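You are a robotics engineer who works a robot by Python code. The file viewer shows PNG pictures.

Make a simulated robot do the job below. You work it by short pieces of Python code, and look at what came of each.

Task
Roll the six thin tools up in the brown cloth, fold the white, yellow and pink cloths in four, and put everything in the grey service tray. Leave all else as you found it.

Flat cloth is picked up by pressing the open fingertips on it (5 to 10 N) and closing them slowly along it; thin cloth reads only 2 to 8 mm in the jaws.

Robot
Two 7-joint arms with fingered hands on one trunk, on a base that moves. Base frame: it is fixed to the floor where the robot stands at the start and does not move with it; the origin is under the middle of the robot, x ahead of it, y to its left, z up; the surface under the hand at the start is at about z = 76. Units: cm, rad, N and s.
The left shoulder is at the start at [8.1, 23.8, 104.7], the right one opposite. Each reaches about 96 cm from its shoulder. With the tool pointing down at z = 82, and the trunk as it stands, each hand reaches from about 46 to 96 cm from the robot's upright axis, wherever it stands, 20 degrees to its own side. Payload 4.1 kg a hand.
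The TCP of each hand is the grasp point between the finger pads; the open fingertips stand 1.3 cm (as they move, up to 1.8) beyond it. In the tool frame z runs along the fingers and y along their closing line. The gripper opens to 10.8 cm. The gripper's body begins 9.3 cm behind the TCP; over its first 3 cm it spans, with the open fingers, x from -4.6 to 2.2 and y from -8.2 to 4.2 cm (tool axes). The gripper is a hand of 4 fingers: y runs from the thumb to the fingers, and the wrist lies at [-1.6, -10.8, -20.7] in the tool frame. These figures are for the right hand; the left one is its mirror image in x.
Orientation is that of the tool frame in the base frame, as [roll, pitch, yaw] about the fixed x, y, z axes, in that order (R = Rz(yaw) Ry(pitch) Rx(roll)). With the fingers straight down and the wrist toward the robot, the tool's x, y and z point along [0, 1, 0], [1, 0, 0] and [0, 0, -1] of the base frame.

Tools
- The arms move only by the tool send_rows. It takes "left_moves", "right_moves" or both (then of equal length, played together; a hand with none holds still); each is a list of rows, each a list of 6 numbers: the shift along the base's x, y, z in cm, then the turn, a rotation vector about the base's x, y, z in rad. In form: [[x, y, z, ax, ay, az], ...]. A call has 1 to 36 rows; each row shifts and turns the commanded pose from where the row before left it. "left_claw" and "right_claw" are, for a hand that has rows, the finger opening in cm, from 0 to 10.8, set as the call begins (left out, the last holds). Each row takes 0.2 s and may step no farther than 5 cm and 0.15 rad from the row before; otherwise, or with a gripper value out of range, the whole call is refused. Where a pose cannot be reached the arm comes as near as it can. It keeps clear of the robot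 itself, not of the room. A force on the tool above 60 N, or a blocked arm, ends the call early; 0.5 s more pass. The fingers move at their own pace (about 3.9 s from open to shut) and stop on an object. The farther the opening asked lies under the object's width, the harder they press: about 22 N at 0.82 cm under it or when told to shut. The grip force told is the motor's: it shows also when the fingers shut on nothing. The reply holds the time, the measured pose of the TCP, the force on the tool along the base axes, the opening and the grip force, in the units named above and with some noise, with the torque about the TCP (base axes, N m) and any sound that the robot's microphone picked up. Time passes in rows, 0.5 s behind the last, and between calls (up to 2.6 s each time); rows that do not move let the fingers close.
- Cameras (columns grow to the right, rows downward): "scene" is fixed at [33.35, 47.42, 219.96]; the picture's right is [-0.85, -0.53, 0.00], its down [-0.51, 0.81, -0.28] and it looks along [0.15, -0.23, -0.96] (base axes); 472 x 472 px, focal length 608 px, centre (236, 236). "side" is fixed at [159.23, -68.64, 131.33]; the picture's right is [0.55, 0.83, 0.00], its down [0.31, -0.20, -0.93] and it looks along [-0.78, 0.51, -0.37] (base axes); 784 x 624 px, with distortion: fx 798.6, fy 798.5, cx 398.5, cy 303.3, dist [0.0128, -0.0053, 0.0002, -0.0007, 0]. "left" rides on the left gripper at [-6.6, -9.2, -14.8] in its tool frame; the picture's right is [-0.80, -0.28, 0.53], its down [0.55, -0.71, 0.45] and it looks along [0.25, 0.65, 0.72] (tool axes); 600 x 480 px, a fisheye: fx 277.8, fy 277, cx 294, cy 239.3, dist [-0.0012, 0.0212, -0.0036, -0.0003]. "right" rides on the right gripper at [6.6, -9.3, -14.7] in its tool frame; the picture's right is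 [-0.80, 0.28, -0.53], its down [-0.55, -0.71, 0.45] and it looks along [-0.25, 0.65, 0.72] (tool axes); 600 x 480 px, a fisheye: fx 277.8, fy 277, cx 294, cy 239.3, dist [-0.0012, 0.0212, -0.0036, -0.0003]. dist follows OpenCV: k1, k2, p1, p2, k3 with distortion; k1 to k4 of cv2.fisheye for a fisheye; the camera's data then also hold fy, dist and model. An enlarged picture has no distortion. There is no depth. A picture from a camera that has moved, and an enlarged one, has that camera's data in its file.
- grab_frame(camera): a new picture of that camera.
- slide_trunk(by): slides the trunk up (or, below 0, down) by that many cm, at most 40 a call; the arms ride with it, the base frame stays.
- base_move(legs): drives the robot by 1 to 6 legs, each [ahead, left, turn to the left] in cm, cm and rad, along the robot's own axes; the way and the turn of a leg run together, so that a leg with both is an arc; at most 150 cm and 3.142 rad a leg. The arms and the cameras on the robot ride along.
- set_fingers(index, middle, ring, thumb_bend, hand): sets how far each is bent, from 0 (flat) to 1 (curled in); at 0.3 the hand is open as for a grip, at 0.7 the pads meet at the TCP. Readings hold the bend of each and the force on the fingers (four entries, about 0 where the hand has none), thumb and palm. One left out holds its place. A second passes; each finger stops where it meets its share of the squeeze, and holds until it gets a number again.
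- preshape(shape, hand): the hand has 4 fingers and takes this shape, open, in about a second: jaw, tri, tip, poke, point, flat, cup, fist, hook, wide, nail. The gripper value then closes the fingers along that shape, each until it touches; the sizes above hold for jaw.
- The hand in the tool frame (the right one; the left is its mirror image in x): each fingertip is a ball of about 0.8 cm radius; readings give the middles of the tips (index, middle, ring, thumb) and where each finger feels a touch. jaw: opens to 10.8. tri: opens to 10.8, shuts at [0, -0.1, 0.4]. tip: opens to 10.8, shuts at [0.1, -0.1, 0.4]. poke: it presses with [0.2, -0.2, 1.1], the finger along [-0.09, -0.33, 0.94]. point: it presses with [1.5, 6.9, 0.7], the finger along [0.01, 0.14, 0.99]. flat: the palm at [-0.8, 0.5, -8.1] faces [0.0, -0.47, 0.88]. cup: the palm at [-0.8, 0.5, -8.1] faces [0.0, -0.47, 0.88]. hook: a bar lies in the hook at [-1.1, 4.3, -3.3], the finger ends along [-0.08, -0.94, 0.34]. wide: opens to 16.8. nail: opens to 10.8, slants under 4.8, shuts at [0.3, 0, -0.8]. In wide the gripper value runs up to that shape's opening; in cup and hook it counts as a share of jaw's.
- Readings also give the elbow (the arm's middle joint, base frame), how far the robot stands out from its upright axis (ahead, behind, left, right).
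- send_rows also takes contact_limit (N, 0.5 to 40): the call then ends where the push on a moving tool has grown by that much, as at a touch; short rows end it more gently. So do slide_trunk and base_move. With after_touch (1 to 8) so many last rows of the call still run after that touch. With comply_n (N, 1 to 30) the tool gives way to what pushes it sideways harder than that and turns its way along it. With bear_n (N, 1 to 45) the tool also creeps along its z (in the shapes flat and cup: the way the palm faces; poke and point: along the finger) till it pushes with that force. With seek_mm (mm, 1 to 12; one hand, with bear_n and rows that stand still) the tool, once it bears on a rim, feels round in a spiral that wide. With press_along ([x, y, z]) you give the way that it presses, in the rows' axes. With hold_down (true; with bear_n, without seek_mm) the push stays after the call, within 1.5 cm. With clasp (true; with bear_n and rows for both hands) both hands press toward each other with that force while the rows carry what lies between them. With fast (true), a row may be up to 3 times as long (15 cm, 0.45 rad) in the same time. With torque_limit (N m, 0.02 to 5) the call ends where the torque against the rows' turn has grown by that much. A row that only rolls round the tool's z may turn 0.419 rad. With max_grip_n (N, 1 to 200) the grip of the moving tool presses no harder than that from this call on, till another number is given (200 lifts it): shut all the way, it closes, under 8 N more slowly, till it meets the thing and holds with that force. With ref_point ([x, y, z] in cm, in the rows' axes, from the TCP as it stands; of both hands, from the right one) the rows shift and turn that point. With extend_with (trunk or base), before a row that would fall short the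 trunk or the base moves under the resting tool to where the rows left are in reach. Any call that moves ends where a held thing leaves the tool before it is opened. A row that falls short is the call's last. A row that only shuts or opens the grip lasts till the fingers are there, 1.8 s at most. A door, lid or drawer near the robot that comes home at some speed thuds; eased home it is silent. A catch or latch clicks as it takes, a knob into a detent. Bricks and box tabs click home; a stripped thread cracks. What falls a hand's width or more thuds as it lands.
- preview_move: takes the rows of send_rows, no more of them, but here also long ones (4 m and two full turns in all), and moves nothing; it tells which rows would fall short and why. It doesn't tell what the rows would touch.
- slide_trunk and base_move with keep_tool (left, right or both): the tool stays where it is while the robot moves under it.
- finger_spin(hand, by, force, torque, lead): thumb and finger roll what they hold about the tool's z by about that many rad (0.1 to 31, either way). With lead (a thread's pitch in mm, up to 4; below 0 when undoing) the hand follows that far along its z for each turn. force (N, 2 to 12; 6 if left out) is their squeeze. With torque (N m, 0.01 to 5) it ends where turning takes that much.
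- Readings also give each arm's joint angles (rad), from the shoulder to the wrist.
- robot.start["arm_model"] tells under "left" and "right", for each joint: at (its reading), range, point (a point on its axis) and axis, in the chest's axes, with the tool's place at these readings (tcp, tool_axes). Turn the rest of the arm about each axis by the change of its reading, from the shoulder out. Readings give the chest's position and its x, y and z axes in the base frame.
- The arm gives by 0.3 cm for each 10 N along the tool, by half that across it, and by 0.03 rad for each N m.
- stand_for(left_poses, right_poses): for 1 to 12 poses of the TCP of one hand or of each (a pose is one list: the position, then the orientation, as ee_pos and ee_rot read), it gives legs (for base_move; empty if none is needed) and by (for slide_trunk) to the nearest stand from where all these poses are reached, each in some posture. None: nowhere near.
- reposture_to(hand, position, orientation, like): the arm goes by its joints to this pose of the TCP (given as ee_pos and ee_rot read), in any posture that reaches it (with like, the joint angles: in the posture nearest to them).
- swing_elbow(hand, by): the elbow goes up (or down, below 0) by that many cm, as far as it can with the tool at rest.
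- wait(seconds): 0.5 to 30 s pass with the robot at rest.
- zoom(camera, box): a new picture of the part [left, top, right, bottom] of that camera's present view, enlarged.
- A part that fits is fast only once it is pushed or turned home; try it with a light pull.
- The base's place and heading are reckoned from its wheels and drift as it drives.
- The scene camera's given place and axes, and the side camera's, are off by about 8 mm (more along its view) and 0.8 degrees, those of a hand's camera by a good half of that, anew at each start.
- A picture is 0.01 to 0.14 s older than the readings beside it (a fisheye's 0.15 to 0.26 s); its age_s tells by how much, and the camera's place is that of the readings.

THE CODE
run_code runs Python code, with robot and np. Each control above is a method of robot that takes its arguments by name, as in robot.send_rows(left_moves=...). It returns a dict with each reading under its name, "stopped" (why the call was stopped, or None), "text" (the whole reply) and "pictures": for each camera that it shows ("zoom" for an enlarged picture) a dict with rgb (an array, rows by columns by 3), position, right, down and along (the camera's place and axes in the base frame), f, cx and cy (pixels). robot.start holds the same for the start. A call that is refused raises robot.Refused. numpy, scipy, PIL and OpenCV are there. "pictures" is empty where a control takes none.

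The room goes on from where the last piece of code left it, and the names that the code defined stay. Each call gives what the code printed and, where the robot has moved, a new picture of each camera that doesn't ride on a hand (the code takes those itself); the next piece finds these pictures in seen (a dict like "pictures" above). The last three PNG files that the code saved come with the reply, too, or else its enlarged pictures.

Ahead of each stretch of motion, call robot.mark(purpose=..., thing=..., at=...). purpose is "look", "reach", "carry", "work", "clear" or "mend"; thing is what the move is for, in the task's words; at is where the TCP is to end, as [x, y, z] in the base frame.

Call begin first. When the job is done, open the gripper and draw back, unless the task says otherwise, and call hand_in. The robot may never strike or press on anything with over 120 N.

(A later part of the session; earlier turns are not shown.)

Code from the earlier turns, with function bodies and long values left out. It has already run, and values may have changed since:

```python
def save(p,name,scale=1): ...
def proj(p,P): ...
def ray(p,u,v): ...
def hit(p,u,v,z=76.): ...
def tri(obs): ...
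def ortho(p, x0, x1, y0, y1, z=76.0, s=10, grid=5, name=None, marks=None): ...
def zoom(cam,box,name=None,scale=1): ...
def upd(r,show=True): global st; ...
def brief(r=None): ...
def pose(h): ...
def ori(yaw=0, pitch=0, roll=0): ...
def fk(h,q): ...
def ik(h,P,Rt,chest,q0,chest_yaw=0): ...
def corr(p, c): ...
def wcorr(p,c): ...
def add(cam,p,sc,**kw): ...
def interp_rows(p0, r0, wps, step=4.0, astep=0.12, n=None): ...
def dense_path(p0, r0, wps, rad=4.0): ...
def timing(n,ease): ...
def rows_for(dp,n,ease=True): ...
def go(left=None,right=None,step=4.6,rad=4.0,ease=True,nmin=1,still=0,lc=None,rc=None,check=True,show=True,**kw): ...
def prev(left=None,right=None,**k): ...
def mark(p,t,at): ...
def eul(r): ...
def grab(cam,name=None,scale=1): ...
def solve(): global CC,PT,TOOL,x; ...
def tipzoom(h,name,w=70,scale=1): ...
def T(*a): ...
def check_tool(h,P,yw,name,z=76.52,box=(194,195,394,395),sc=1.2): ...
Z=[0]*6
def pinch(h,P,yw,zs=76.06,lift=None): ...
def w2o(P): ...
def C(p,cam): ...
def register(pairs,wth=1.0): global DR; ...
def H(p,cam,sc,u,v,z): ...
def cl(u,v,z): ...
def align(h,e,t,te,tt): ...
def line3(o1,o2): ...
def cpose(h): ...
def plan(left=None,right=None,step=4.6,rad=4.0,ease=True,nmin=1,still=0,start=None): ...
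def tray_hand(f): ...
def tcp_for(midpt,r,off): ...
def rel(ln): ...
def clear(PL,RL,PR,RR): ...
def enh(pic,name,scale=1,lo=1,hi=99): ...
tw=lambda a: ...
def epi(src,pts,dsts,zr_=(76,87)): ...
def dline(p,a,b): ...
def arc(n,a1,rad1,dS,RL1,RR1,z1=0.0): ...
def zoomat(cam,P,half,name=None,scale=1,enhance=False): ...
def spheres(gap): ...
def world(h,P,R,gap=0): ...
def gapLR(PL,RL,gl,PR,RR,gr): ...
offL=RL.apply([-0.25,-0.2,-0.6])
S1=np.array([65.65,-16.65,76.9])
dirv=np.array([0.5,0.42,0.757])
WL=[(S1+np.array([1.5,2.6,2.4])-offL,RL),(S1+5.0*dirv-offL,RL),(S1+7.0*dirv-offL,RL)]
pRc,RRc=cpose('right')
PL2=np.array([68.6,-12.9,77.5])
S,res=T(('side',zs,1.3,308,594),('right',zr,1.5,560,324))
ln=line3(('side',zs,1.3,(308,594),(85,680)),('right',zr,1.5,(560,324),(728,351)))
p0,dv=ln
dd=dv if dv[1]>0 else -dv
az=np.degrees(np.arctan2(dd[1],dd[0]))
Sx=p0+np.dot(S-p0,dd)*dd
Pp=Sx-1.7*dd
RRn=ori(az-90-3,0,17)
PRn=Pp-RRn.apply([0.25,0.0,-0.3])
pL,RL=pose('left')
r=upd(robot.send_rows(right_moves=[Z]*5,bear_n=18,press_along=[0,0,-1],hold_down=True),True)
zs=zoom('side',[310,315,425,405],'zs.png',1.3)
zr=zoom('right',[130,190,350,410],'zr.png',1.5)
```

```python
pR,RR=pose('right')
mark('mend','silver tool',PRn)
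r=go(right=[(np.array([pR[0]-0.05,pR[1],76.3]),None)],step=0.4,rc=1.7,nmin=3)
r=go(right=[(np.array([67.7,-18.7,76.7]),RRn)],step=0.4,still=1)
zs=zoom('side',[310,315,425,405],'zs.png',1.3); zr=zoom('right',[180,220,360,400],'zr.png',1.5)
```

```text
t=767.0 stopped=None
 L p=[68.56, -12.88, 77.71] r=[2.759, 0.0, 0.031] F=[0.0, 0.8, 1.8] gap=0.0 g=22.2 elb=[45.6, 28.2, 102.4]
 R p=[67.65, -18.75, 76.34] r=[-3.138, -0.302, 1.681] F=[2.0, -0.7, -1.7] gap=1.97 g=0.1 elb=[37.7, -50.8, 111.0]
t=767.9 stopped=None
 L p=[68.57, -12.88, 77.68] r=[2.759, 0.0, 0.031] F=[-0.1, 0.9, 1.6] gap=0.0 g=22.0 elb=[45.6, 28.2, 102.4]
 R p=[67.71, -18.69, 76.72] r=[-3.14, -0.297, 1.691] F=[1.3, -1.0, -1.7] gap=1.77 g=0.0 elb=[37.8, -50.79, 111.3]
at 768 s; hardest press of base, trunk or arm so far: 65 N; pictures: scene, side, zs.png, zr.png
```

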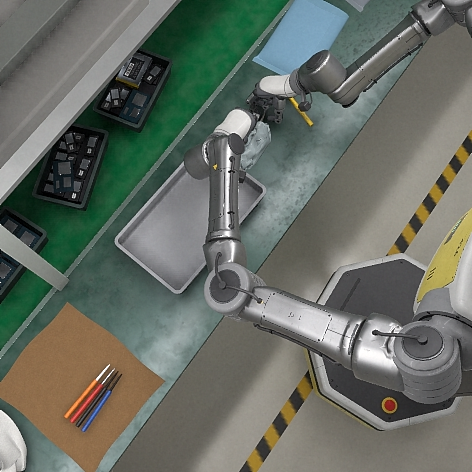

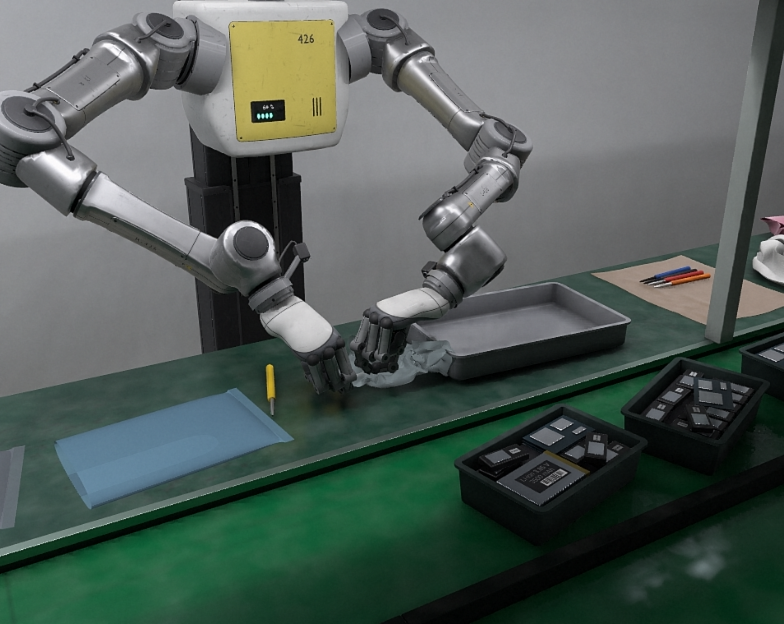

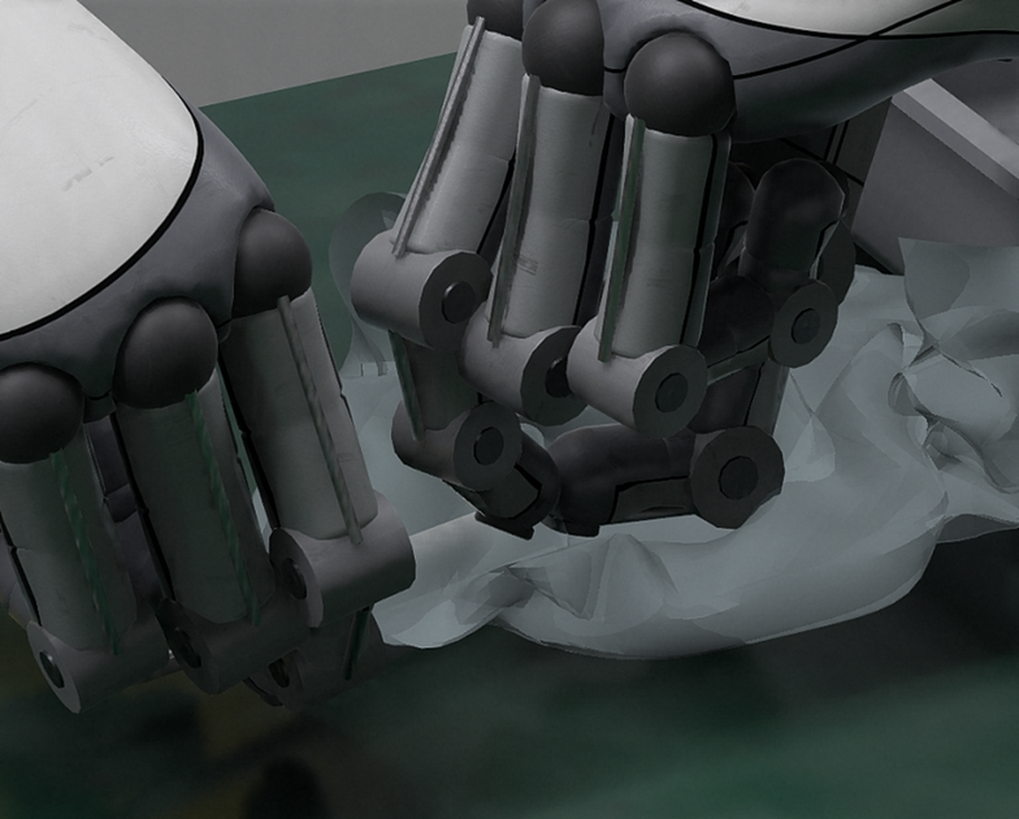

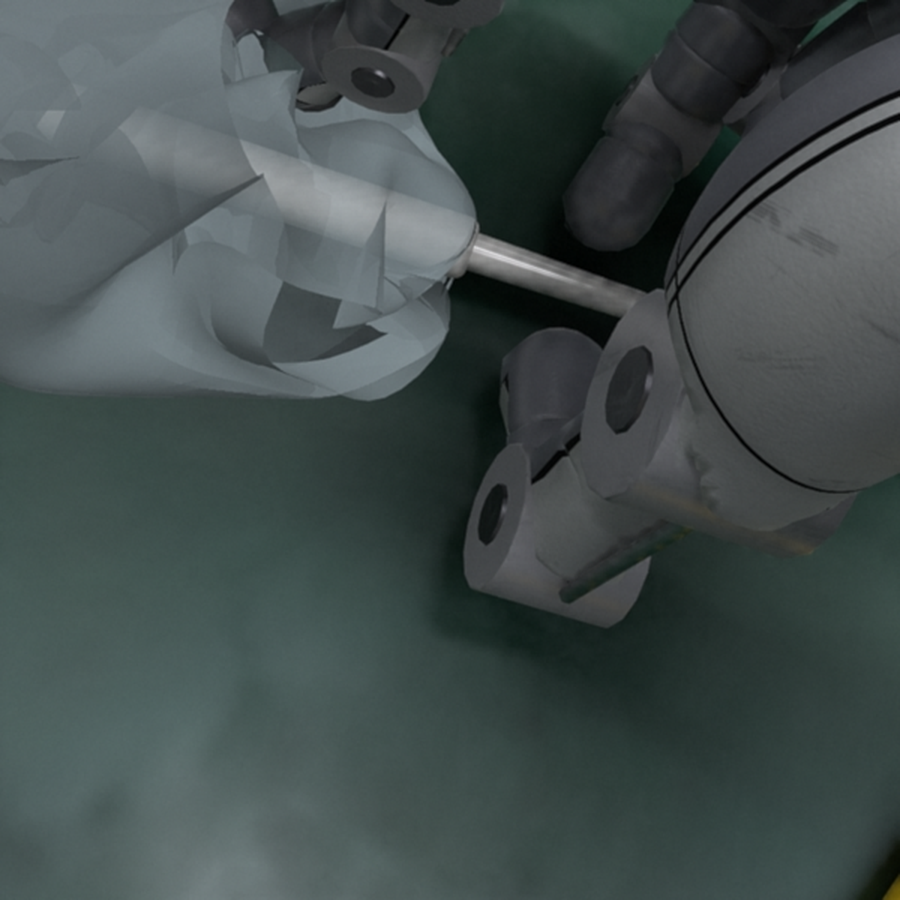

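```python
r=upd(robot.send_rows(right_moves=[Z]*8,right_claw=0,max_grip_n=25),True)
print(r.get('right_finger forces'), r.get('right_touch'))
if r.get('right_finger forces')[0]>5:
    r=upd(robot.send_rows(right_moves=[Z]*6,bear_n=15,press_along=[0,0,-1],hold_down=True),True)
    print(r.get('right_finger forces'), r.get('right_touch'))
zs=zoom('side',[310,315,425,405],'zs.png',1.3); zr=zoom('right',[180,220,360,400],'zr.png',1.5)
```

```text
t=774.0 stopped=None
 L p=[68.57, -12.87, 77.67] r=[2.759, 0.0, 0.031] F=[0.1, 0.9, 1.6] gap=0.0 g=21.9 elb=[45.6, 28.2, 102.4]
 R p=[67.71, -18.69, 76.72] r=[-3.14, -0.297, 1.691] F=[1.2, -1.0, -1.4] gap=0.0 g=20.4 elb=[37.8, -50.79, 111.3]
[0.0, 0.1, 0.0, 0.0, 0.0, 0.0] None
at 775 s; hardest press of base, trunk or arm so far: 65 N; pictures: scene, side, zs.png, zr.png
```

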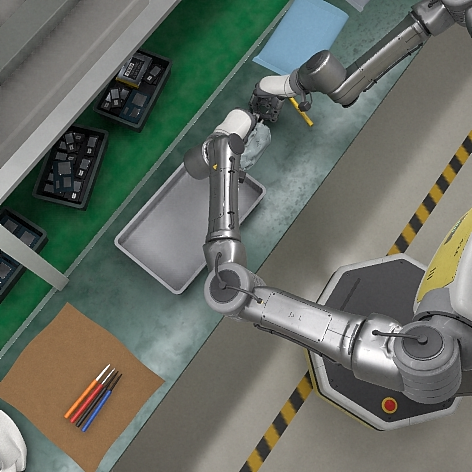

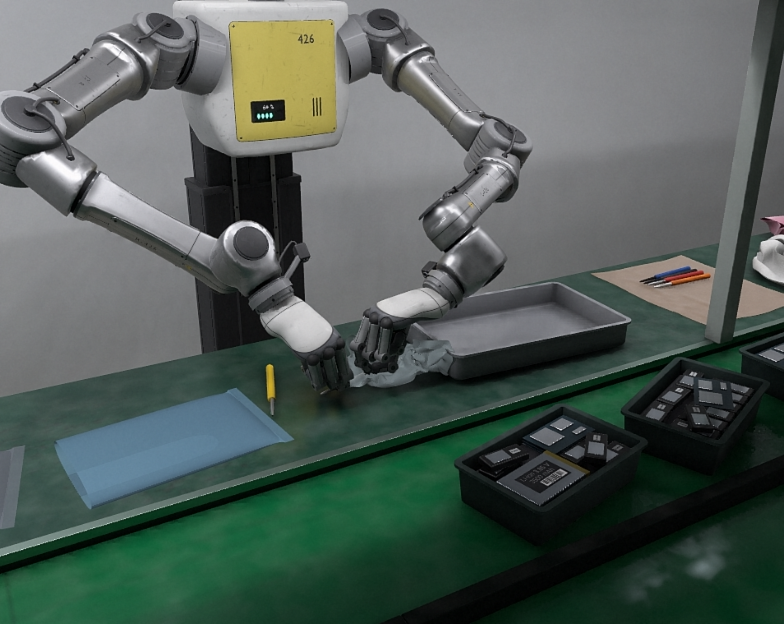

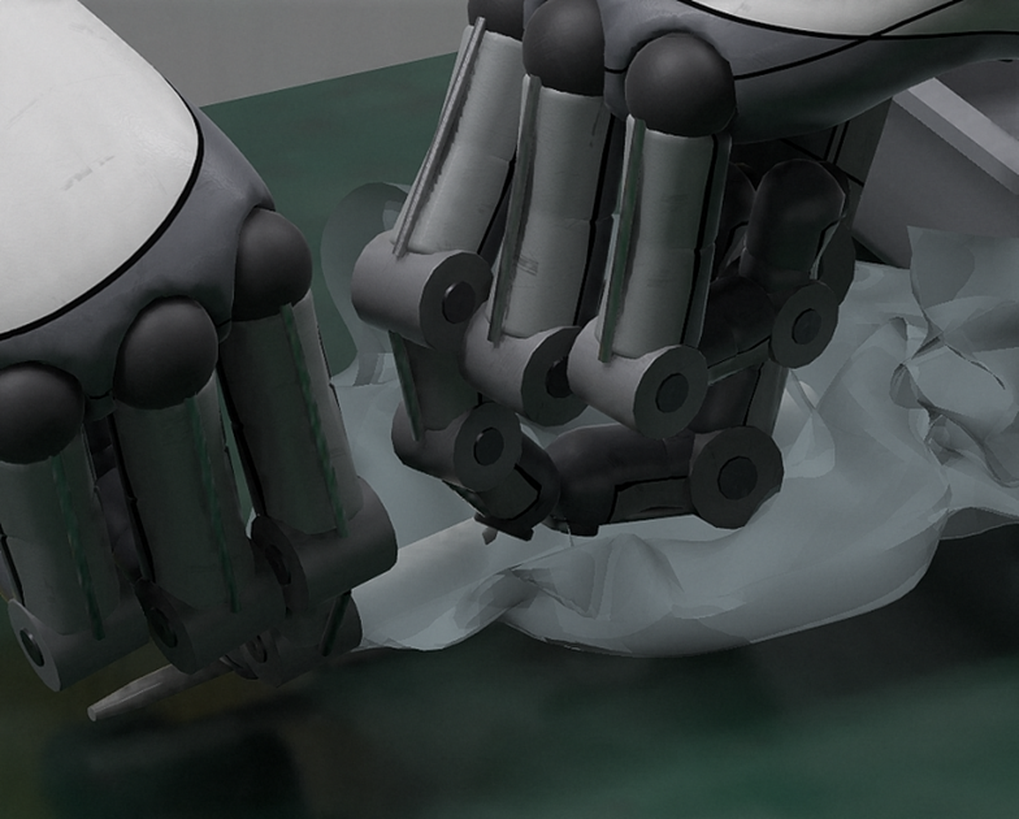

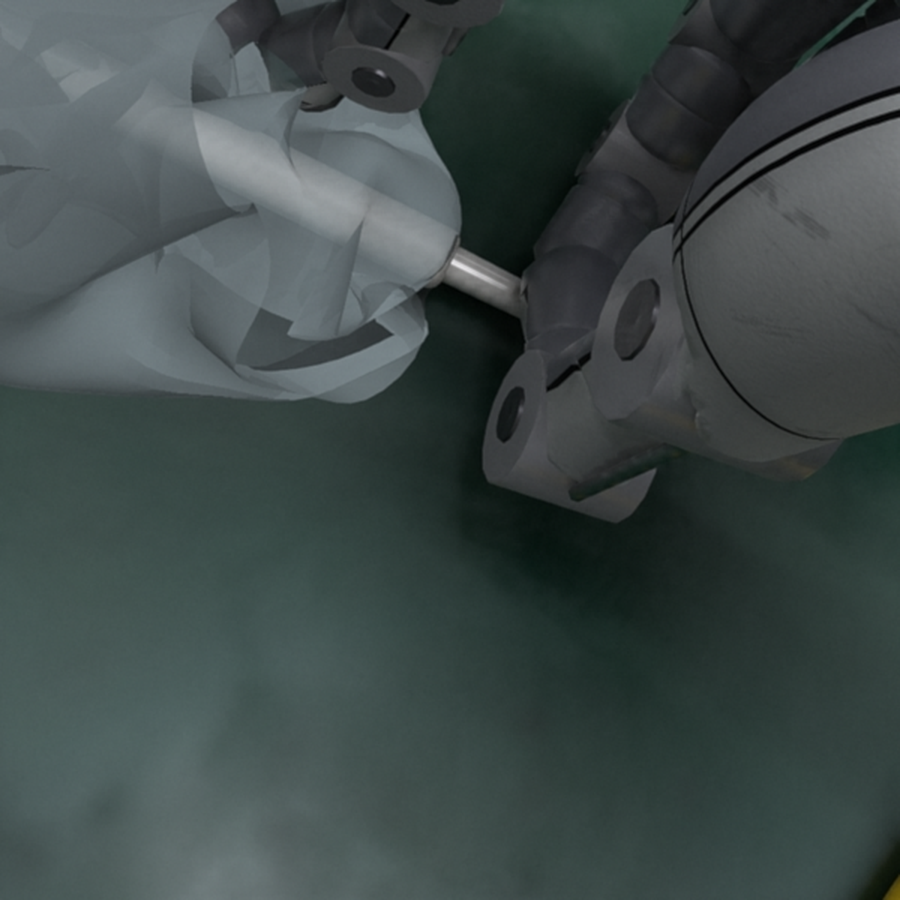

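```python
r=upd(robot.send_rows(right_moves=[Z]*8,bear_n=20,press_along=[0,0,-1],hold_down=True),True)
print(r.get('right_finger forces'), r.get('right_touch'), r.get('right_fingertips'))
zs=zoom('side',[310,315,425,405],'zs.png',1.3); zr=zoom('right',[180,220,360,400],'zr.png',1.5)
```

```text
t=779.3 stopped=None
 L p=[68.5, -12.87, 77.72] r=[2.758, -0.002, 0.03] F=[-0.2, 0.5, 1.4] gap=0.0 g=22.1 elb=[45.6, 28.1, 102.4]
 R p=[67.86, -18.64, 76.28] r=[3.136, -0.295, 1.693] F=[1.2, -2.7, 18.7] gap=0.0 g=7.1 elb=[37.8, -50.6, 110.7]
[0.0, 0.0, 0.0, 0.1, 31.6, 0.0] [None, None, None, [-0.03, -0.06, -0.43]] [[0.54, 0.71, -0.64], [-1.05, -0.42, -5.76], [-2.65, -0.67, -6.57], [0.33, -0.3, -1.06]]
at 780 s; hardest press of base, trunk or arm so far: 65 N; pictures: scene, side, zs.png, zr.png
```

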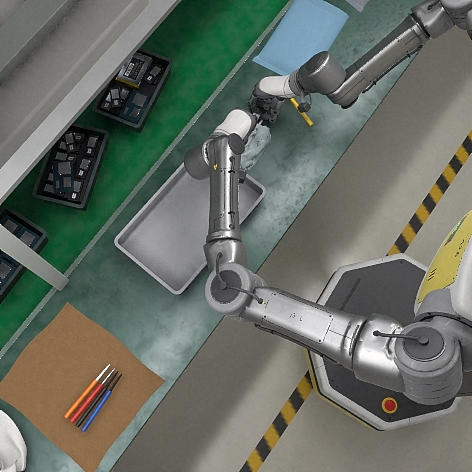

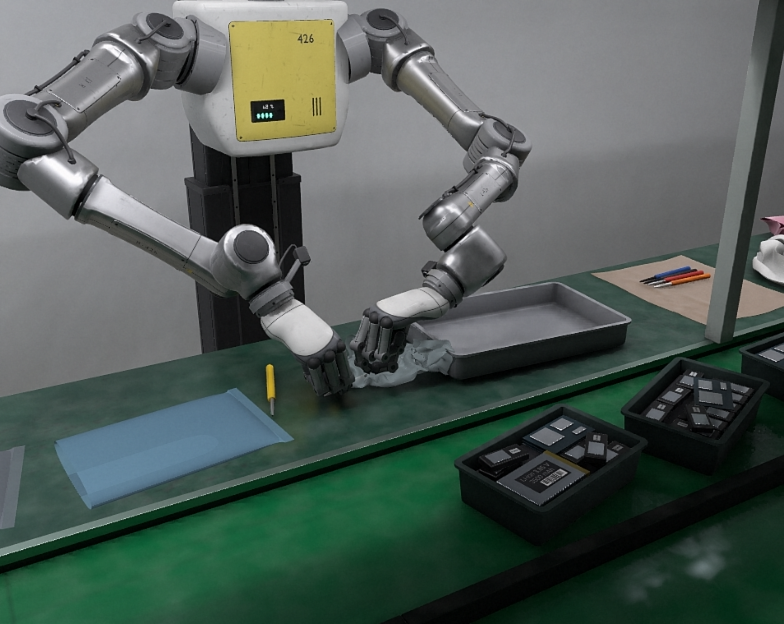

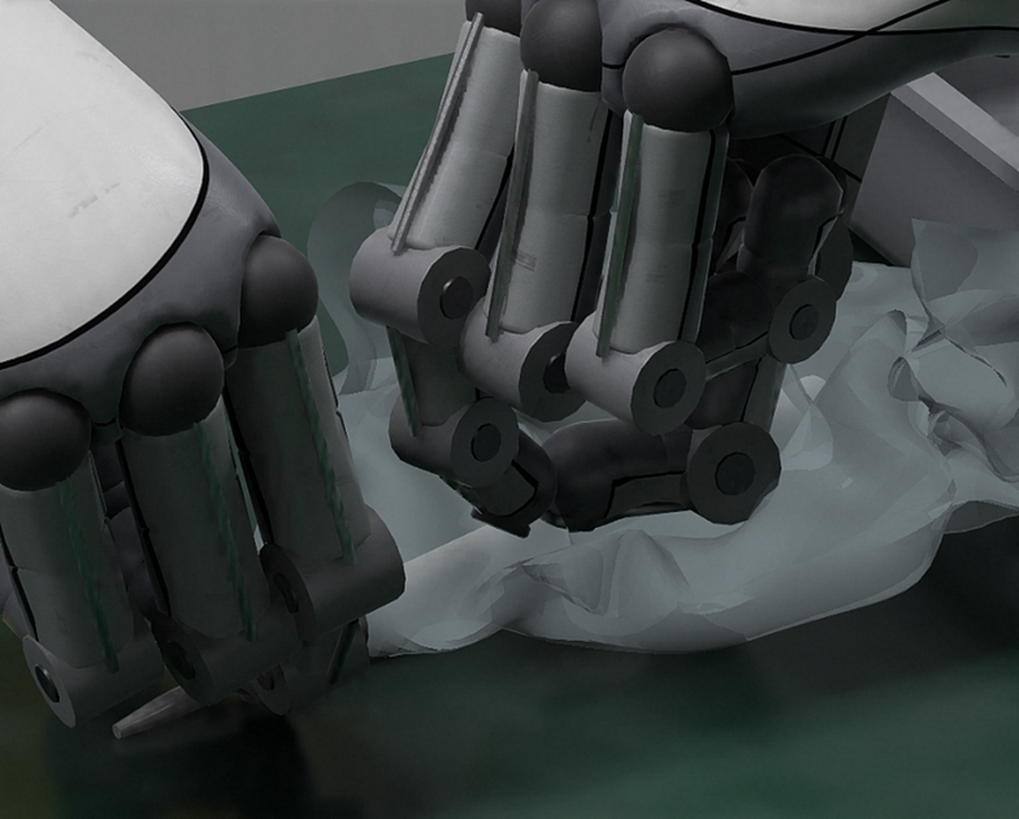

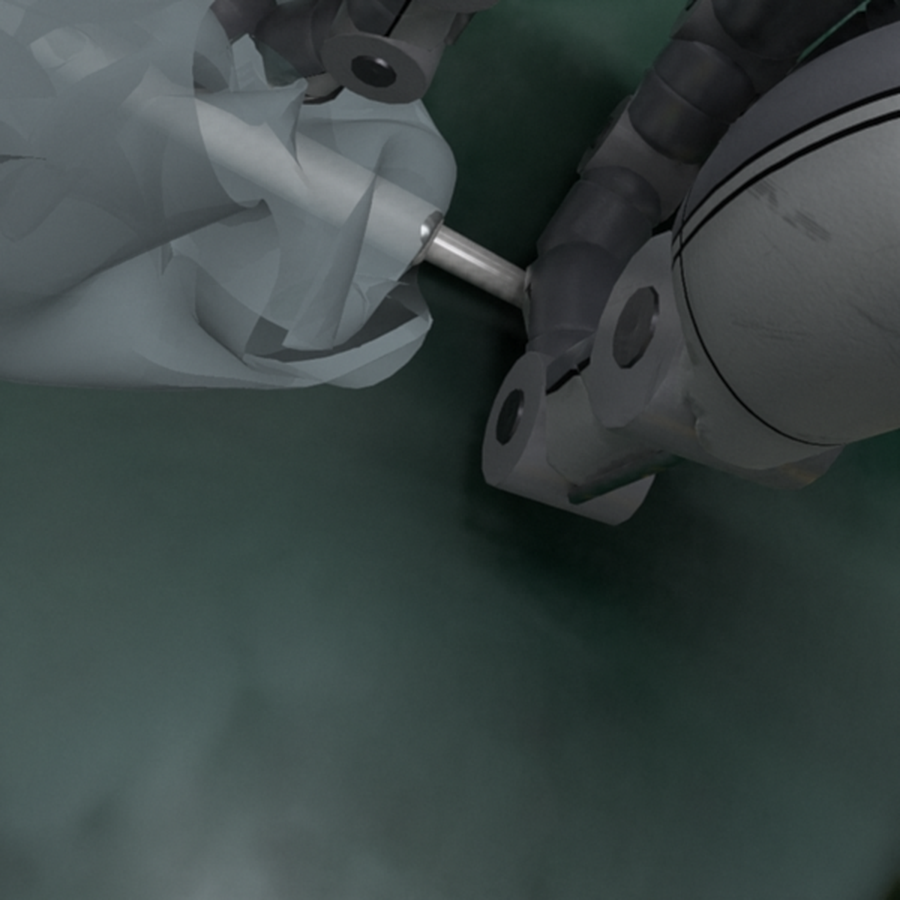

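```python
pL,RL=cpose('left'); pR,RR=pose('right')
offL=RL.apply([-0.25,-0.2,-0.6])
WL=[(np.array([68.0,-13.6,80.2])-offL,RL),(np.array([67.7,-14.3,82.0])-offL,RL),(np.array([67.6,-14.6,84.0])-offL,RL)]
print([gapLR(*a,0,pR,RR,0) for a in WL])
mark('mend','grey sleeve',WL[-1][0])
r=go(left=WL,step=0.45,still=2,contact_limit=13,ease=False)
print(r.get('right_finger forces'), r.get('right_touch'))
r=upd(robot.wait(seconds=0.5),True)
zs=zoom('side',[300,285,465,405],'zs.png',1.3); zr=zoom('right',[110,120,360,380],'zr.png',1.5)
```

```text
[(1.7, 10, 3), (1.3, 10, 4), (1.7, 10, 4)]
t=783.1 stopped=stopped in row 14 (left hand): the force on the tool changed by as much as was asked; the commanded pose now lies on the row's line, as far along as the tool got
 L p=[67.87, -14.86, 81.91] r=[2.756, 0.0, 0.03] F=[-0.6, 2.0, -8.1] gap=0.0 g=22.5 elb=[46.6, 28.4, 104.5]
 R p=[67.85, -18.69, 76.3] r=[3.136, -0.298, 1.693] F=[-0.4, -3.7, 20.8] gap=0.17 g=11.8 elb=[37.7, -50.7, 110.71]
[0.1, 0.0, 0.0, 0.0, 34.6, 0.2] [None, None, None, [0.4, -0.14, -0.5]]
t=783.6 stopped=None
 L p=[67.97, -14.82, 81.89] r=[2.756, -0.002, 0.03] F=[-1.0, 2.3, -7.7] gap=0.0 g=22.3 elb=[46.6, 28.4, 104.5]
 R p=[67.92, -18.68, 76.27] r=[3.136, -0.298, 1.693] F=[-1.5, -3.0, 20.6] gap=0.19 g=7.6 elb=[37.8, -50.6, 110.7]
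at 784 s; hardest press of base, trunk or arm so far: 65 N; pictures: scene, side, zs.png, zr.png
```

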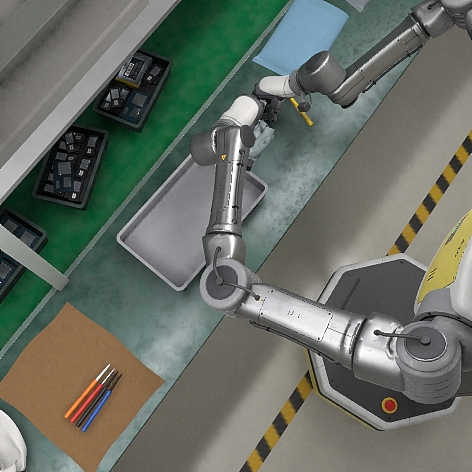

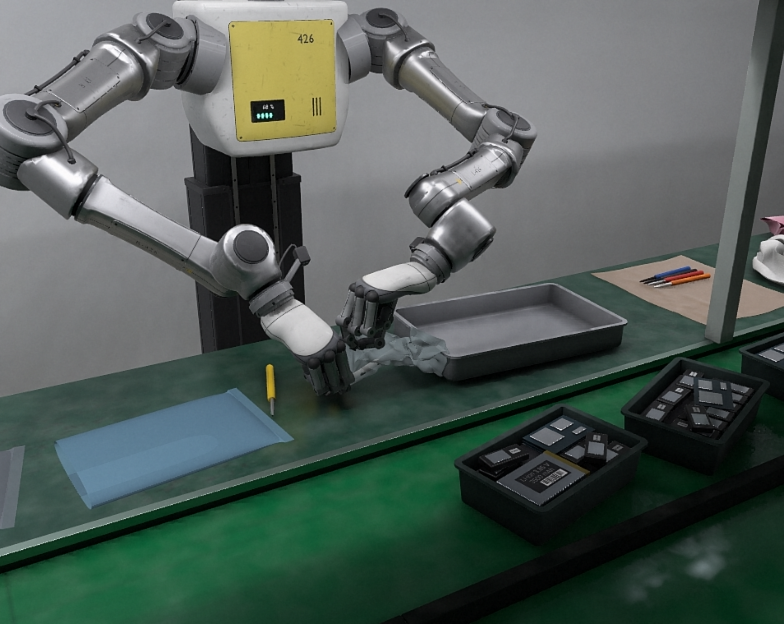

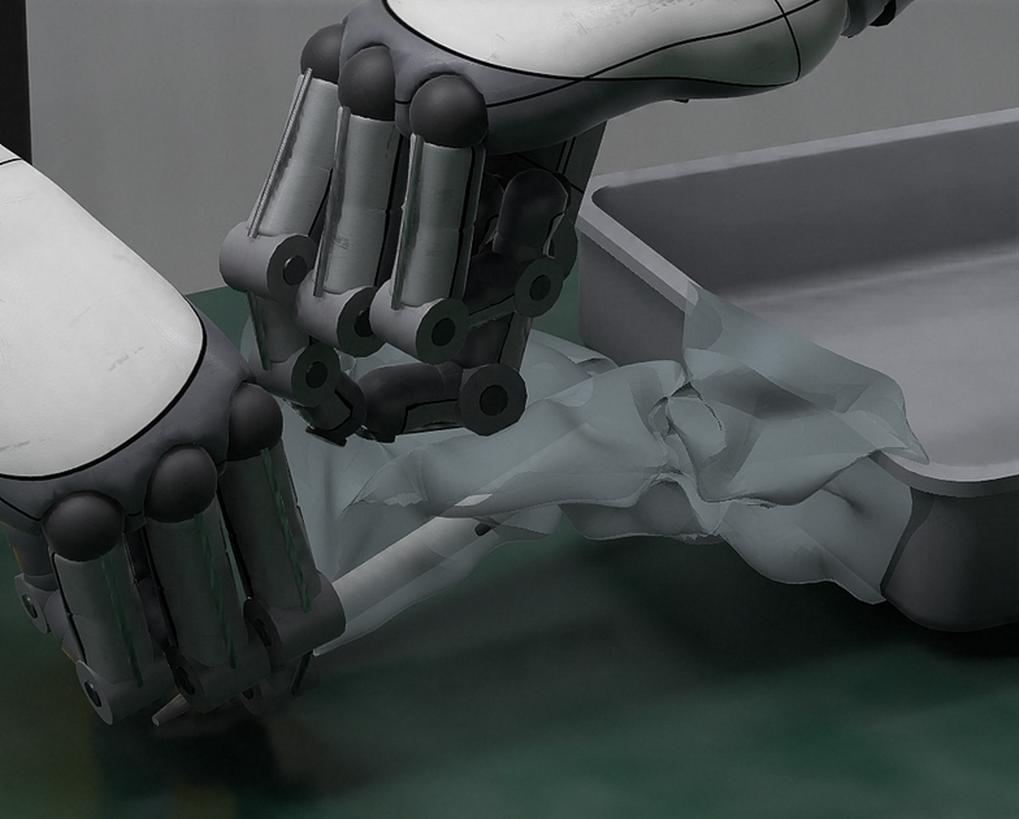

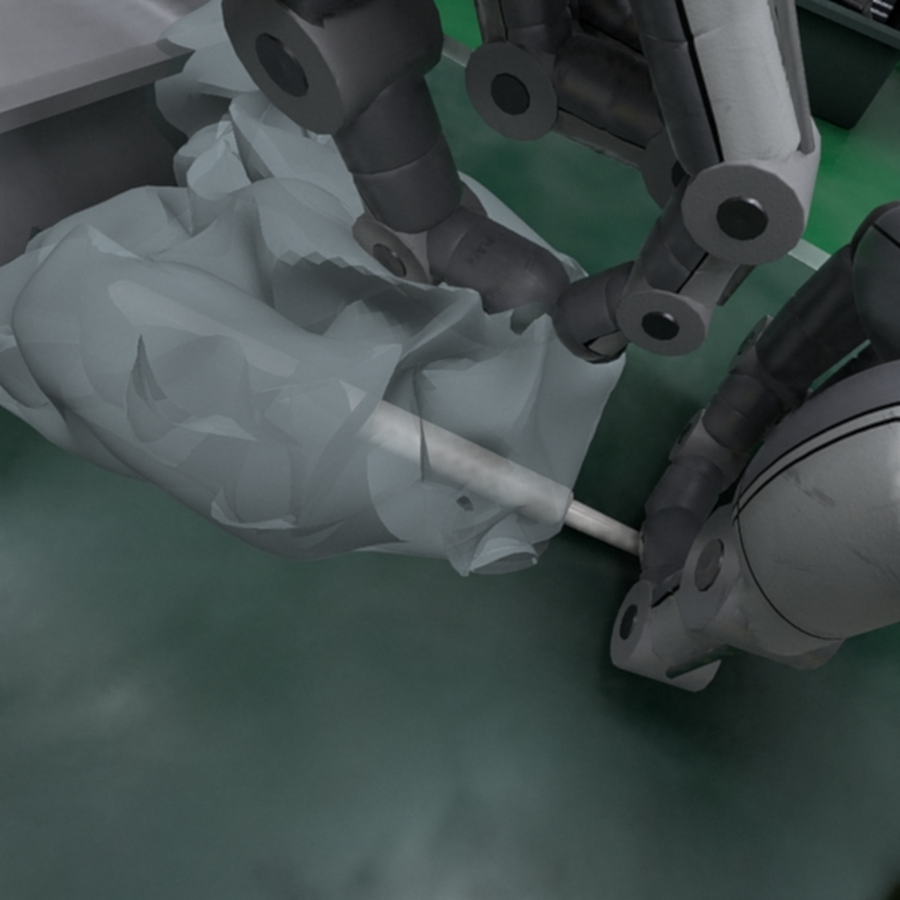

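```python
r=upd(robot.send_rows(right_moves=[Z]*5,bear_n=32,press_along=[0,0,-1],hold_down=True),True)
print(r.get('right_finger forces'), r.get('right_touch'))
pL,RL=pose('left'); pL=pL+[0,0,0.3]
WL=[(pL+[1.3,-0.2,0.1],RL),(pL+[-1.3,-0.3,0.5],RL),(pL+[0,-0.3,1.3],RL)]
print([gapLR(*a,0,pR,RR,0) for a in WL])
mark('mend','grey sleeve',WL[-1][0])
r=go(left=WL,step=0.45,still=2,contact_limit=12,ease=False)
print(r.get('right_finger forces'), r.get('right_touch'))
r=upd(robot.wait(seconds=0.5),True)
zs=zoom('side',[300,285,465,405],'zs.png',1.3); zr=zoom('right',[110,120,360,380],'zr.png',1.5)
```

```text
t=788.2 stopped=None
 L p=[67.88, -14.77, 81.88] r=[2.756, -0.002, 0.03] F=[-1.0, 0.9, -7.8] gap=0.0 g=21.8 elb=[46.6, 28.4, 104.4]
 R p=[67.98, -18.62, 76.05] r=[3.136, -0.298, 1.693] F=[0.6, -1.6, 28.3] gap=1.05 g=21.3 elb=[37.8, -50.5, 110.5]
[0.0, 0.1, 0.0, 0.0, 56.6, 0.1] [None, None, None, [0.22, -0.15, -0.66]]
[(1.2, 9, 4), (1.6, 10, 4), (1.6, 10, 4)]
t=791.8 stopped=None
 L p=[67.83, -15.1, 83.34] r=[2.756, -0.003, 0.031] F=[0.2, 2.3, -14.8] gap=0.0 g=21.6 elb=[46.8, 28.6, 105.0]
 R p=[67.87, -18.84, 76.11] r=[3.132, -0.302, 1.694] F=[-4.8, -7.0, 33.2] gap=0.35 g=5.4 elb=[37.6, -50.7, 110.4]
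[0.0, 0.0, 0.0, 0.0, 41.5, 0.0] [None, None, None, [0.54, -0.06, -0.54]]
t=792.4 stopped=None
 L p=[67.84, -15.09, 83.34] r=[2.756, -0.003, 0.031] F=[0.2, 2.3, -14.6] gap=0.0 g=21.7 elb=[46.8, 28.6, 105.0]
 R p=[67.87, -18.83, 76.11] r=[3.132, -0.304, 1.694] F=[-5.1, -6.8, 33.4] gap=0.34 g=4.7 elb=[37.6, -50.7, 110.4]
at 793 s; hardest press of base, trunk or arm so far: 65 N; pictures: scene, side, zs.png, zr.png
```

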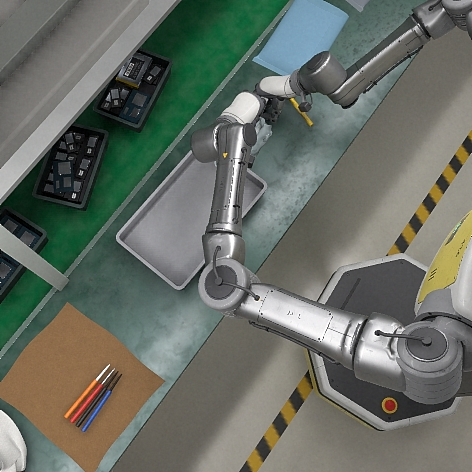

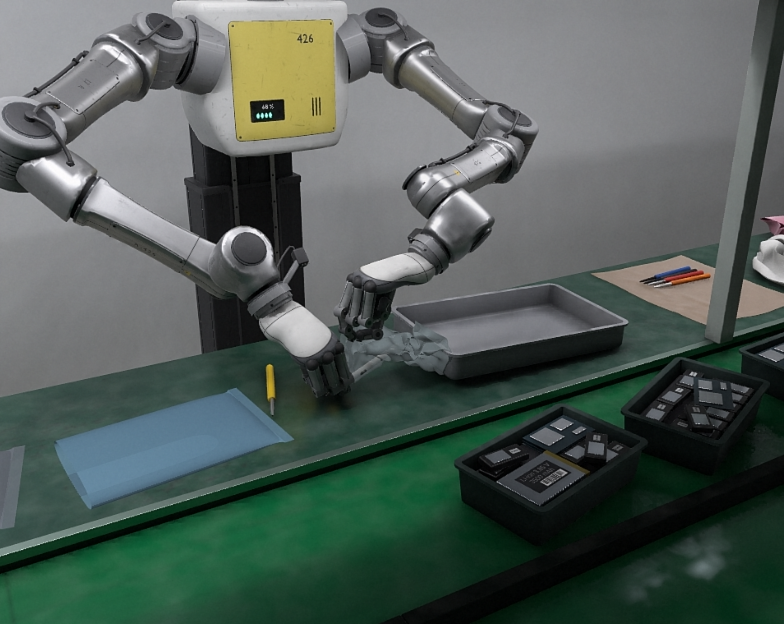

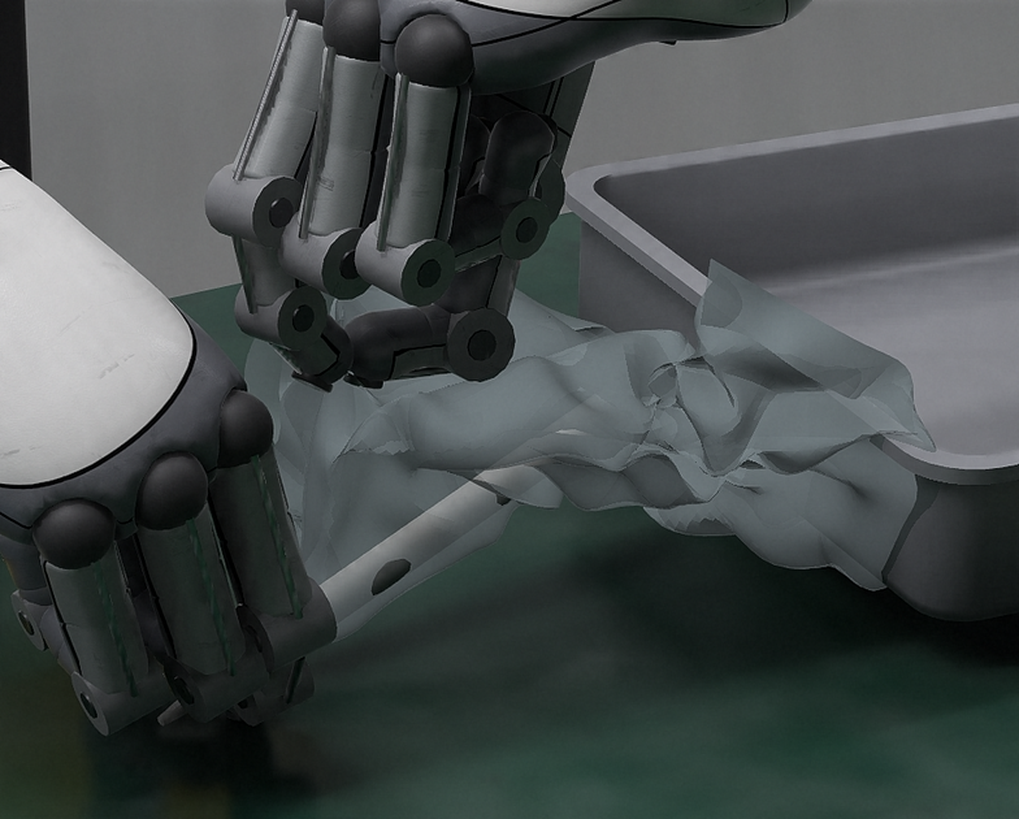

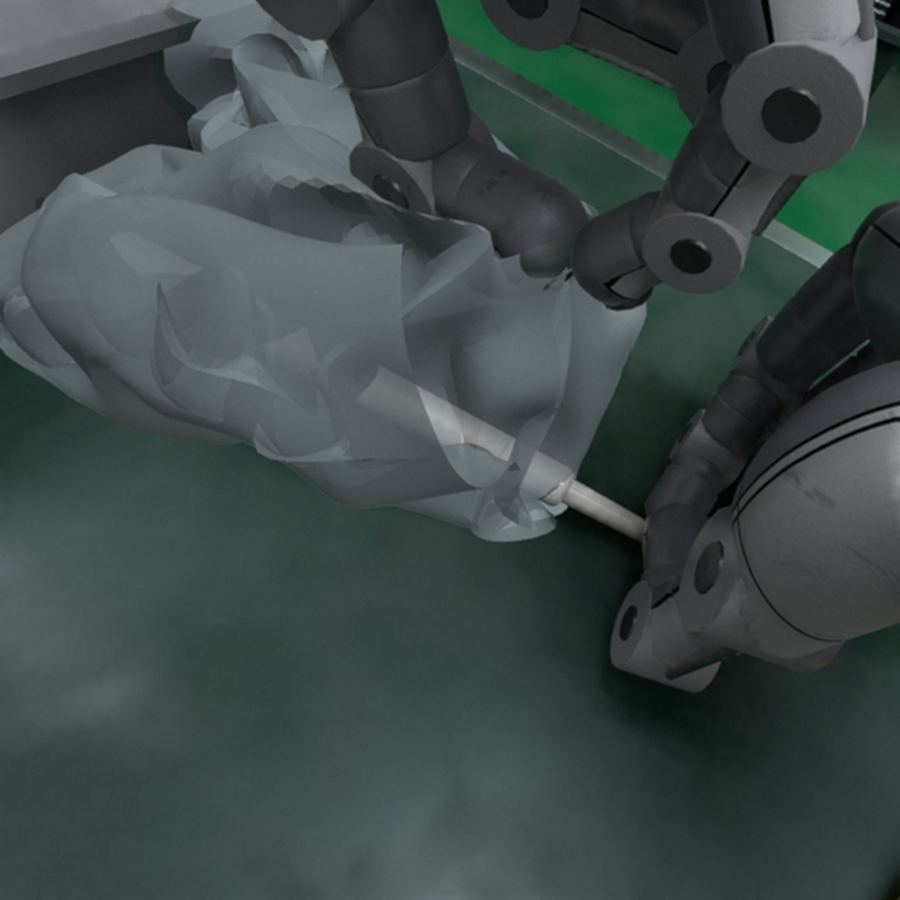

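```python
pL,RL=pose('left'); pR,RR=pose('right')
RL3=ori(-90,-28,0)
mark('mend','silver tool',[68,-26,79])
r=go(left=[(np.array([68.0,-14.0,79.2]),RL)],step=0.7,lc=0)
WL=[(np.array([68.0,-14.0,79.0]),RL),(np.array([68.3,-14.4,78.8]),RL3),(np.array([68.6,-15.6,78.6]),RL3)]
RRn=ori(0,0,15)
WR=[(pR+[0,-0.3,2.2],RR),(np.array([68.0,-23.5,79.8]),RRn),(np.array([68.0,-26.3,79.3]),RRn)]
print([gapLR(*a,0,*b,0) for a,b in zip(WL,WR)])
r=go(left=WL,right=WR,step=1.0,still=1,rc=0)
robot.wait(seconds=0.5)
zs=zoom('side',[290,300,465,410],'zs.png',1.3); zr=zoom('right',[50,190,330,420],'zr.png',1.6); zl=zoom('left',[215,200,455,470],'zl.png',1.5)
```

```text
t=795.8 stopped=None
 L p=[68.09, -13.98, 79.56] r=[2.758, 0.0, 0.031] F=[-0.7, 2.0, 2.6] gap=0.0 g=21.8 elb=[46.0, 28.0, 103.1]
 R p=[67.92, -18.75, 76.03] r=[3.131, -0.297, 1.693] F=[-2.4, -3.4, 29.9] gap=0.18 g=5.0 elb=[37.7, -50.5, 110.3]
[(1.5, 10, 2), (5.8, 9, 1), (7.4, 9, 1)]
t=797.3 stopped=stopped in row 6 (right hand): the held thing left the tool; the commanded pose is now the measured one
 L p=[68.25, -14.18, 78.77] r=[2.712, -0.005, 0.023] F=[-0.5, 1.1, 2.3] gap=0.0 g=22.3 elb=[45.3, 27.9, 101.8]
 R p=[67.67, -19.98, 78.47] r=[-3.14, -0.297, 1.666] F=[0.6, 0.0, -1.2] gap=0.0 g=10.8 elb=[37.1, -51.8, 112.5]
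at 799 s; hardest press of base, trunk or arm so far: 65 N; pictures: scene, side, zs.png, zr.png, zl.png
```

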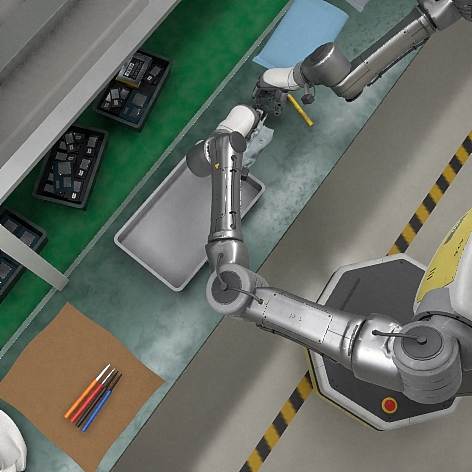

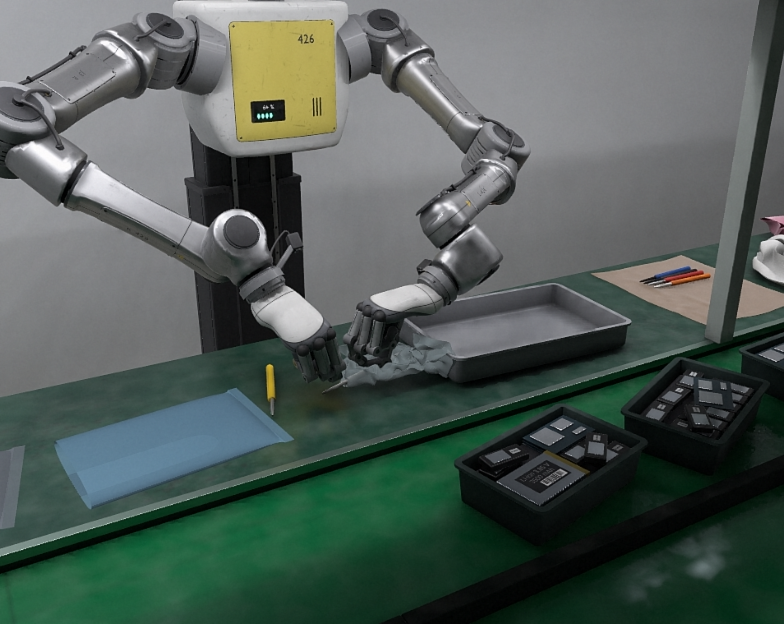

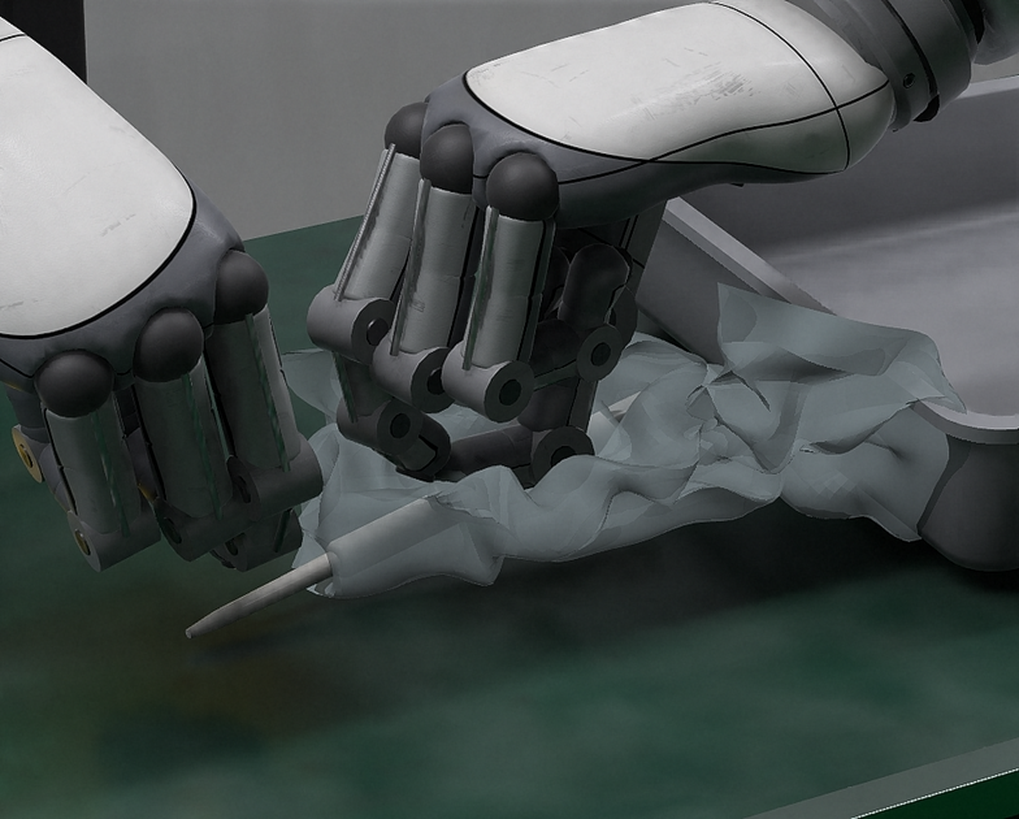

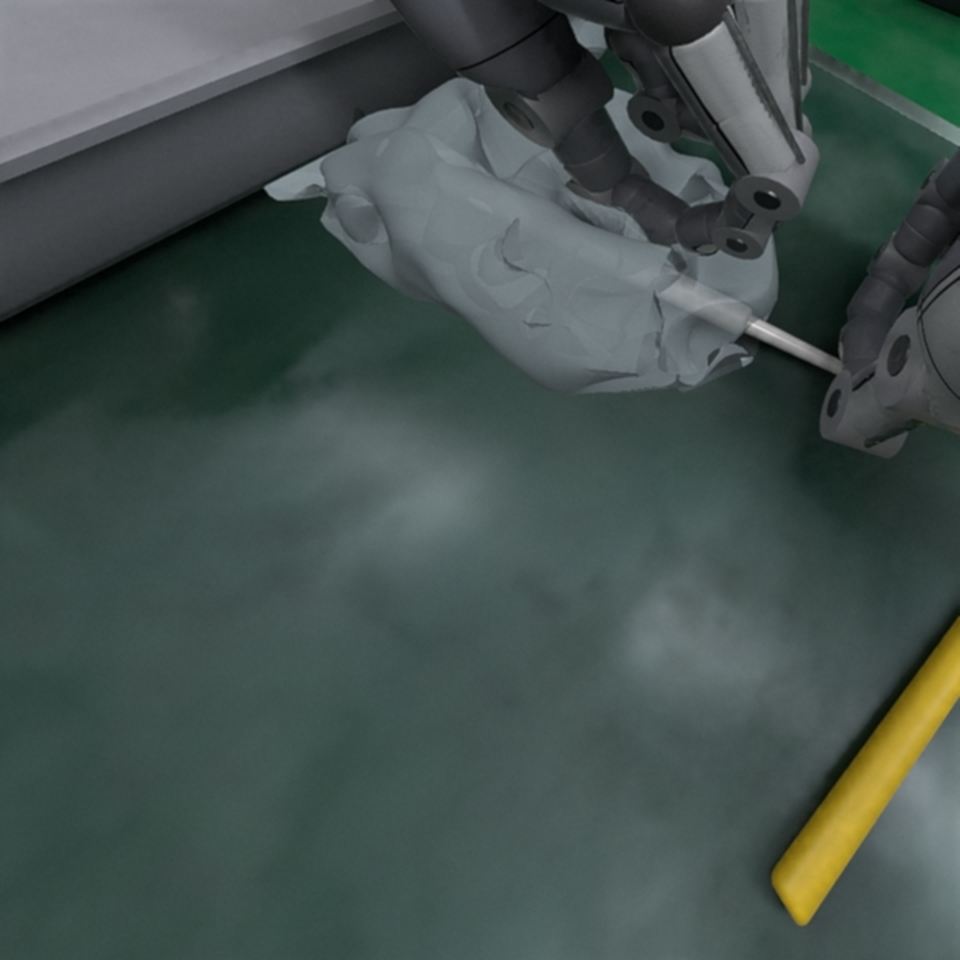

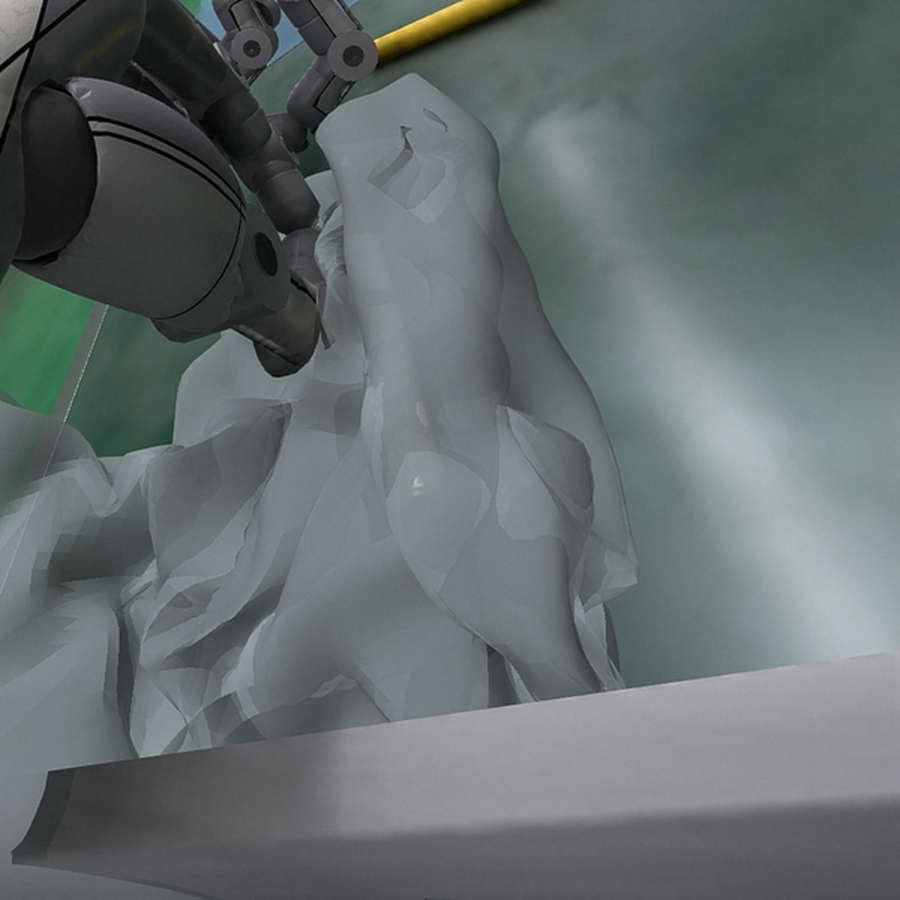

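```python
r=go(left=[(np.array([68.6,-15.4,78.4]),RL3)],right=[(np.array([68.0,-25.8,79.0]),RRn)],step=1.0,still=1,rc=0)
robot.wait(seconds=0.5)
zs=zoom('side',[290,300,465,410],'zs.png',1.3); zr=zoom('right',[70,200,330,420],'zr.png',1.6); zl=zoom('left',[215,200,455,470],'zl.png',1.5)
```

```text
t=803.8 stopped=None
 L p=[68.59, -15.38, 78.42] r=[2.656, 0.002, -0.004] F=[-1.2, 2.9, 3.2] gap=0.0 g=21.5 elb=[44.8, 25.8, 100.6]
 R p=[68.02, -25.82, 79.05] r=[-3.141, -0.265, 1.574] F=[0.7, 0.9, -2.0] gap=0.0 g=2.8 elb=[34.7, -53.9, 113.8]
at 805 s; hardest press of base, trunk or arm so far: 65 N; pictures: scene, side, zs.png, zr.png, zl.png
```

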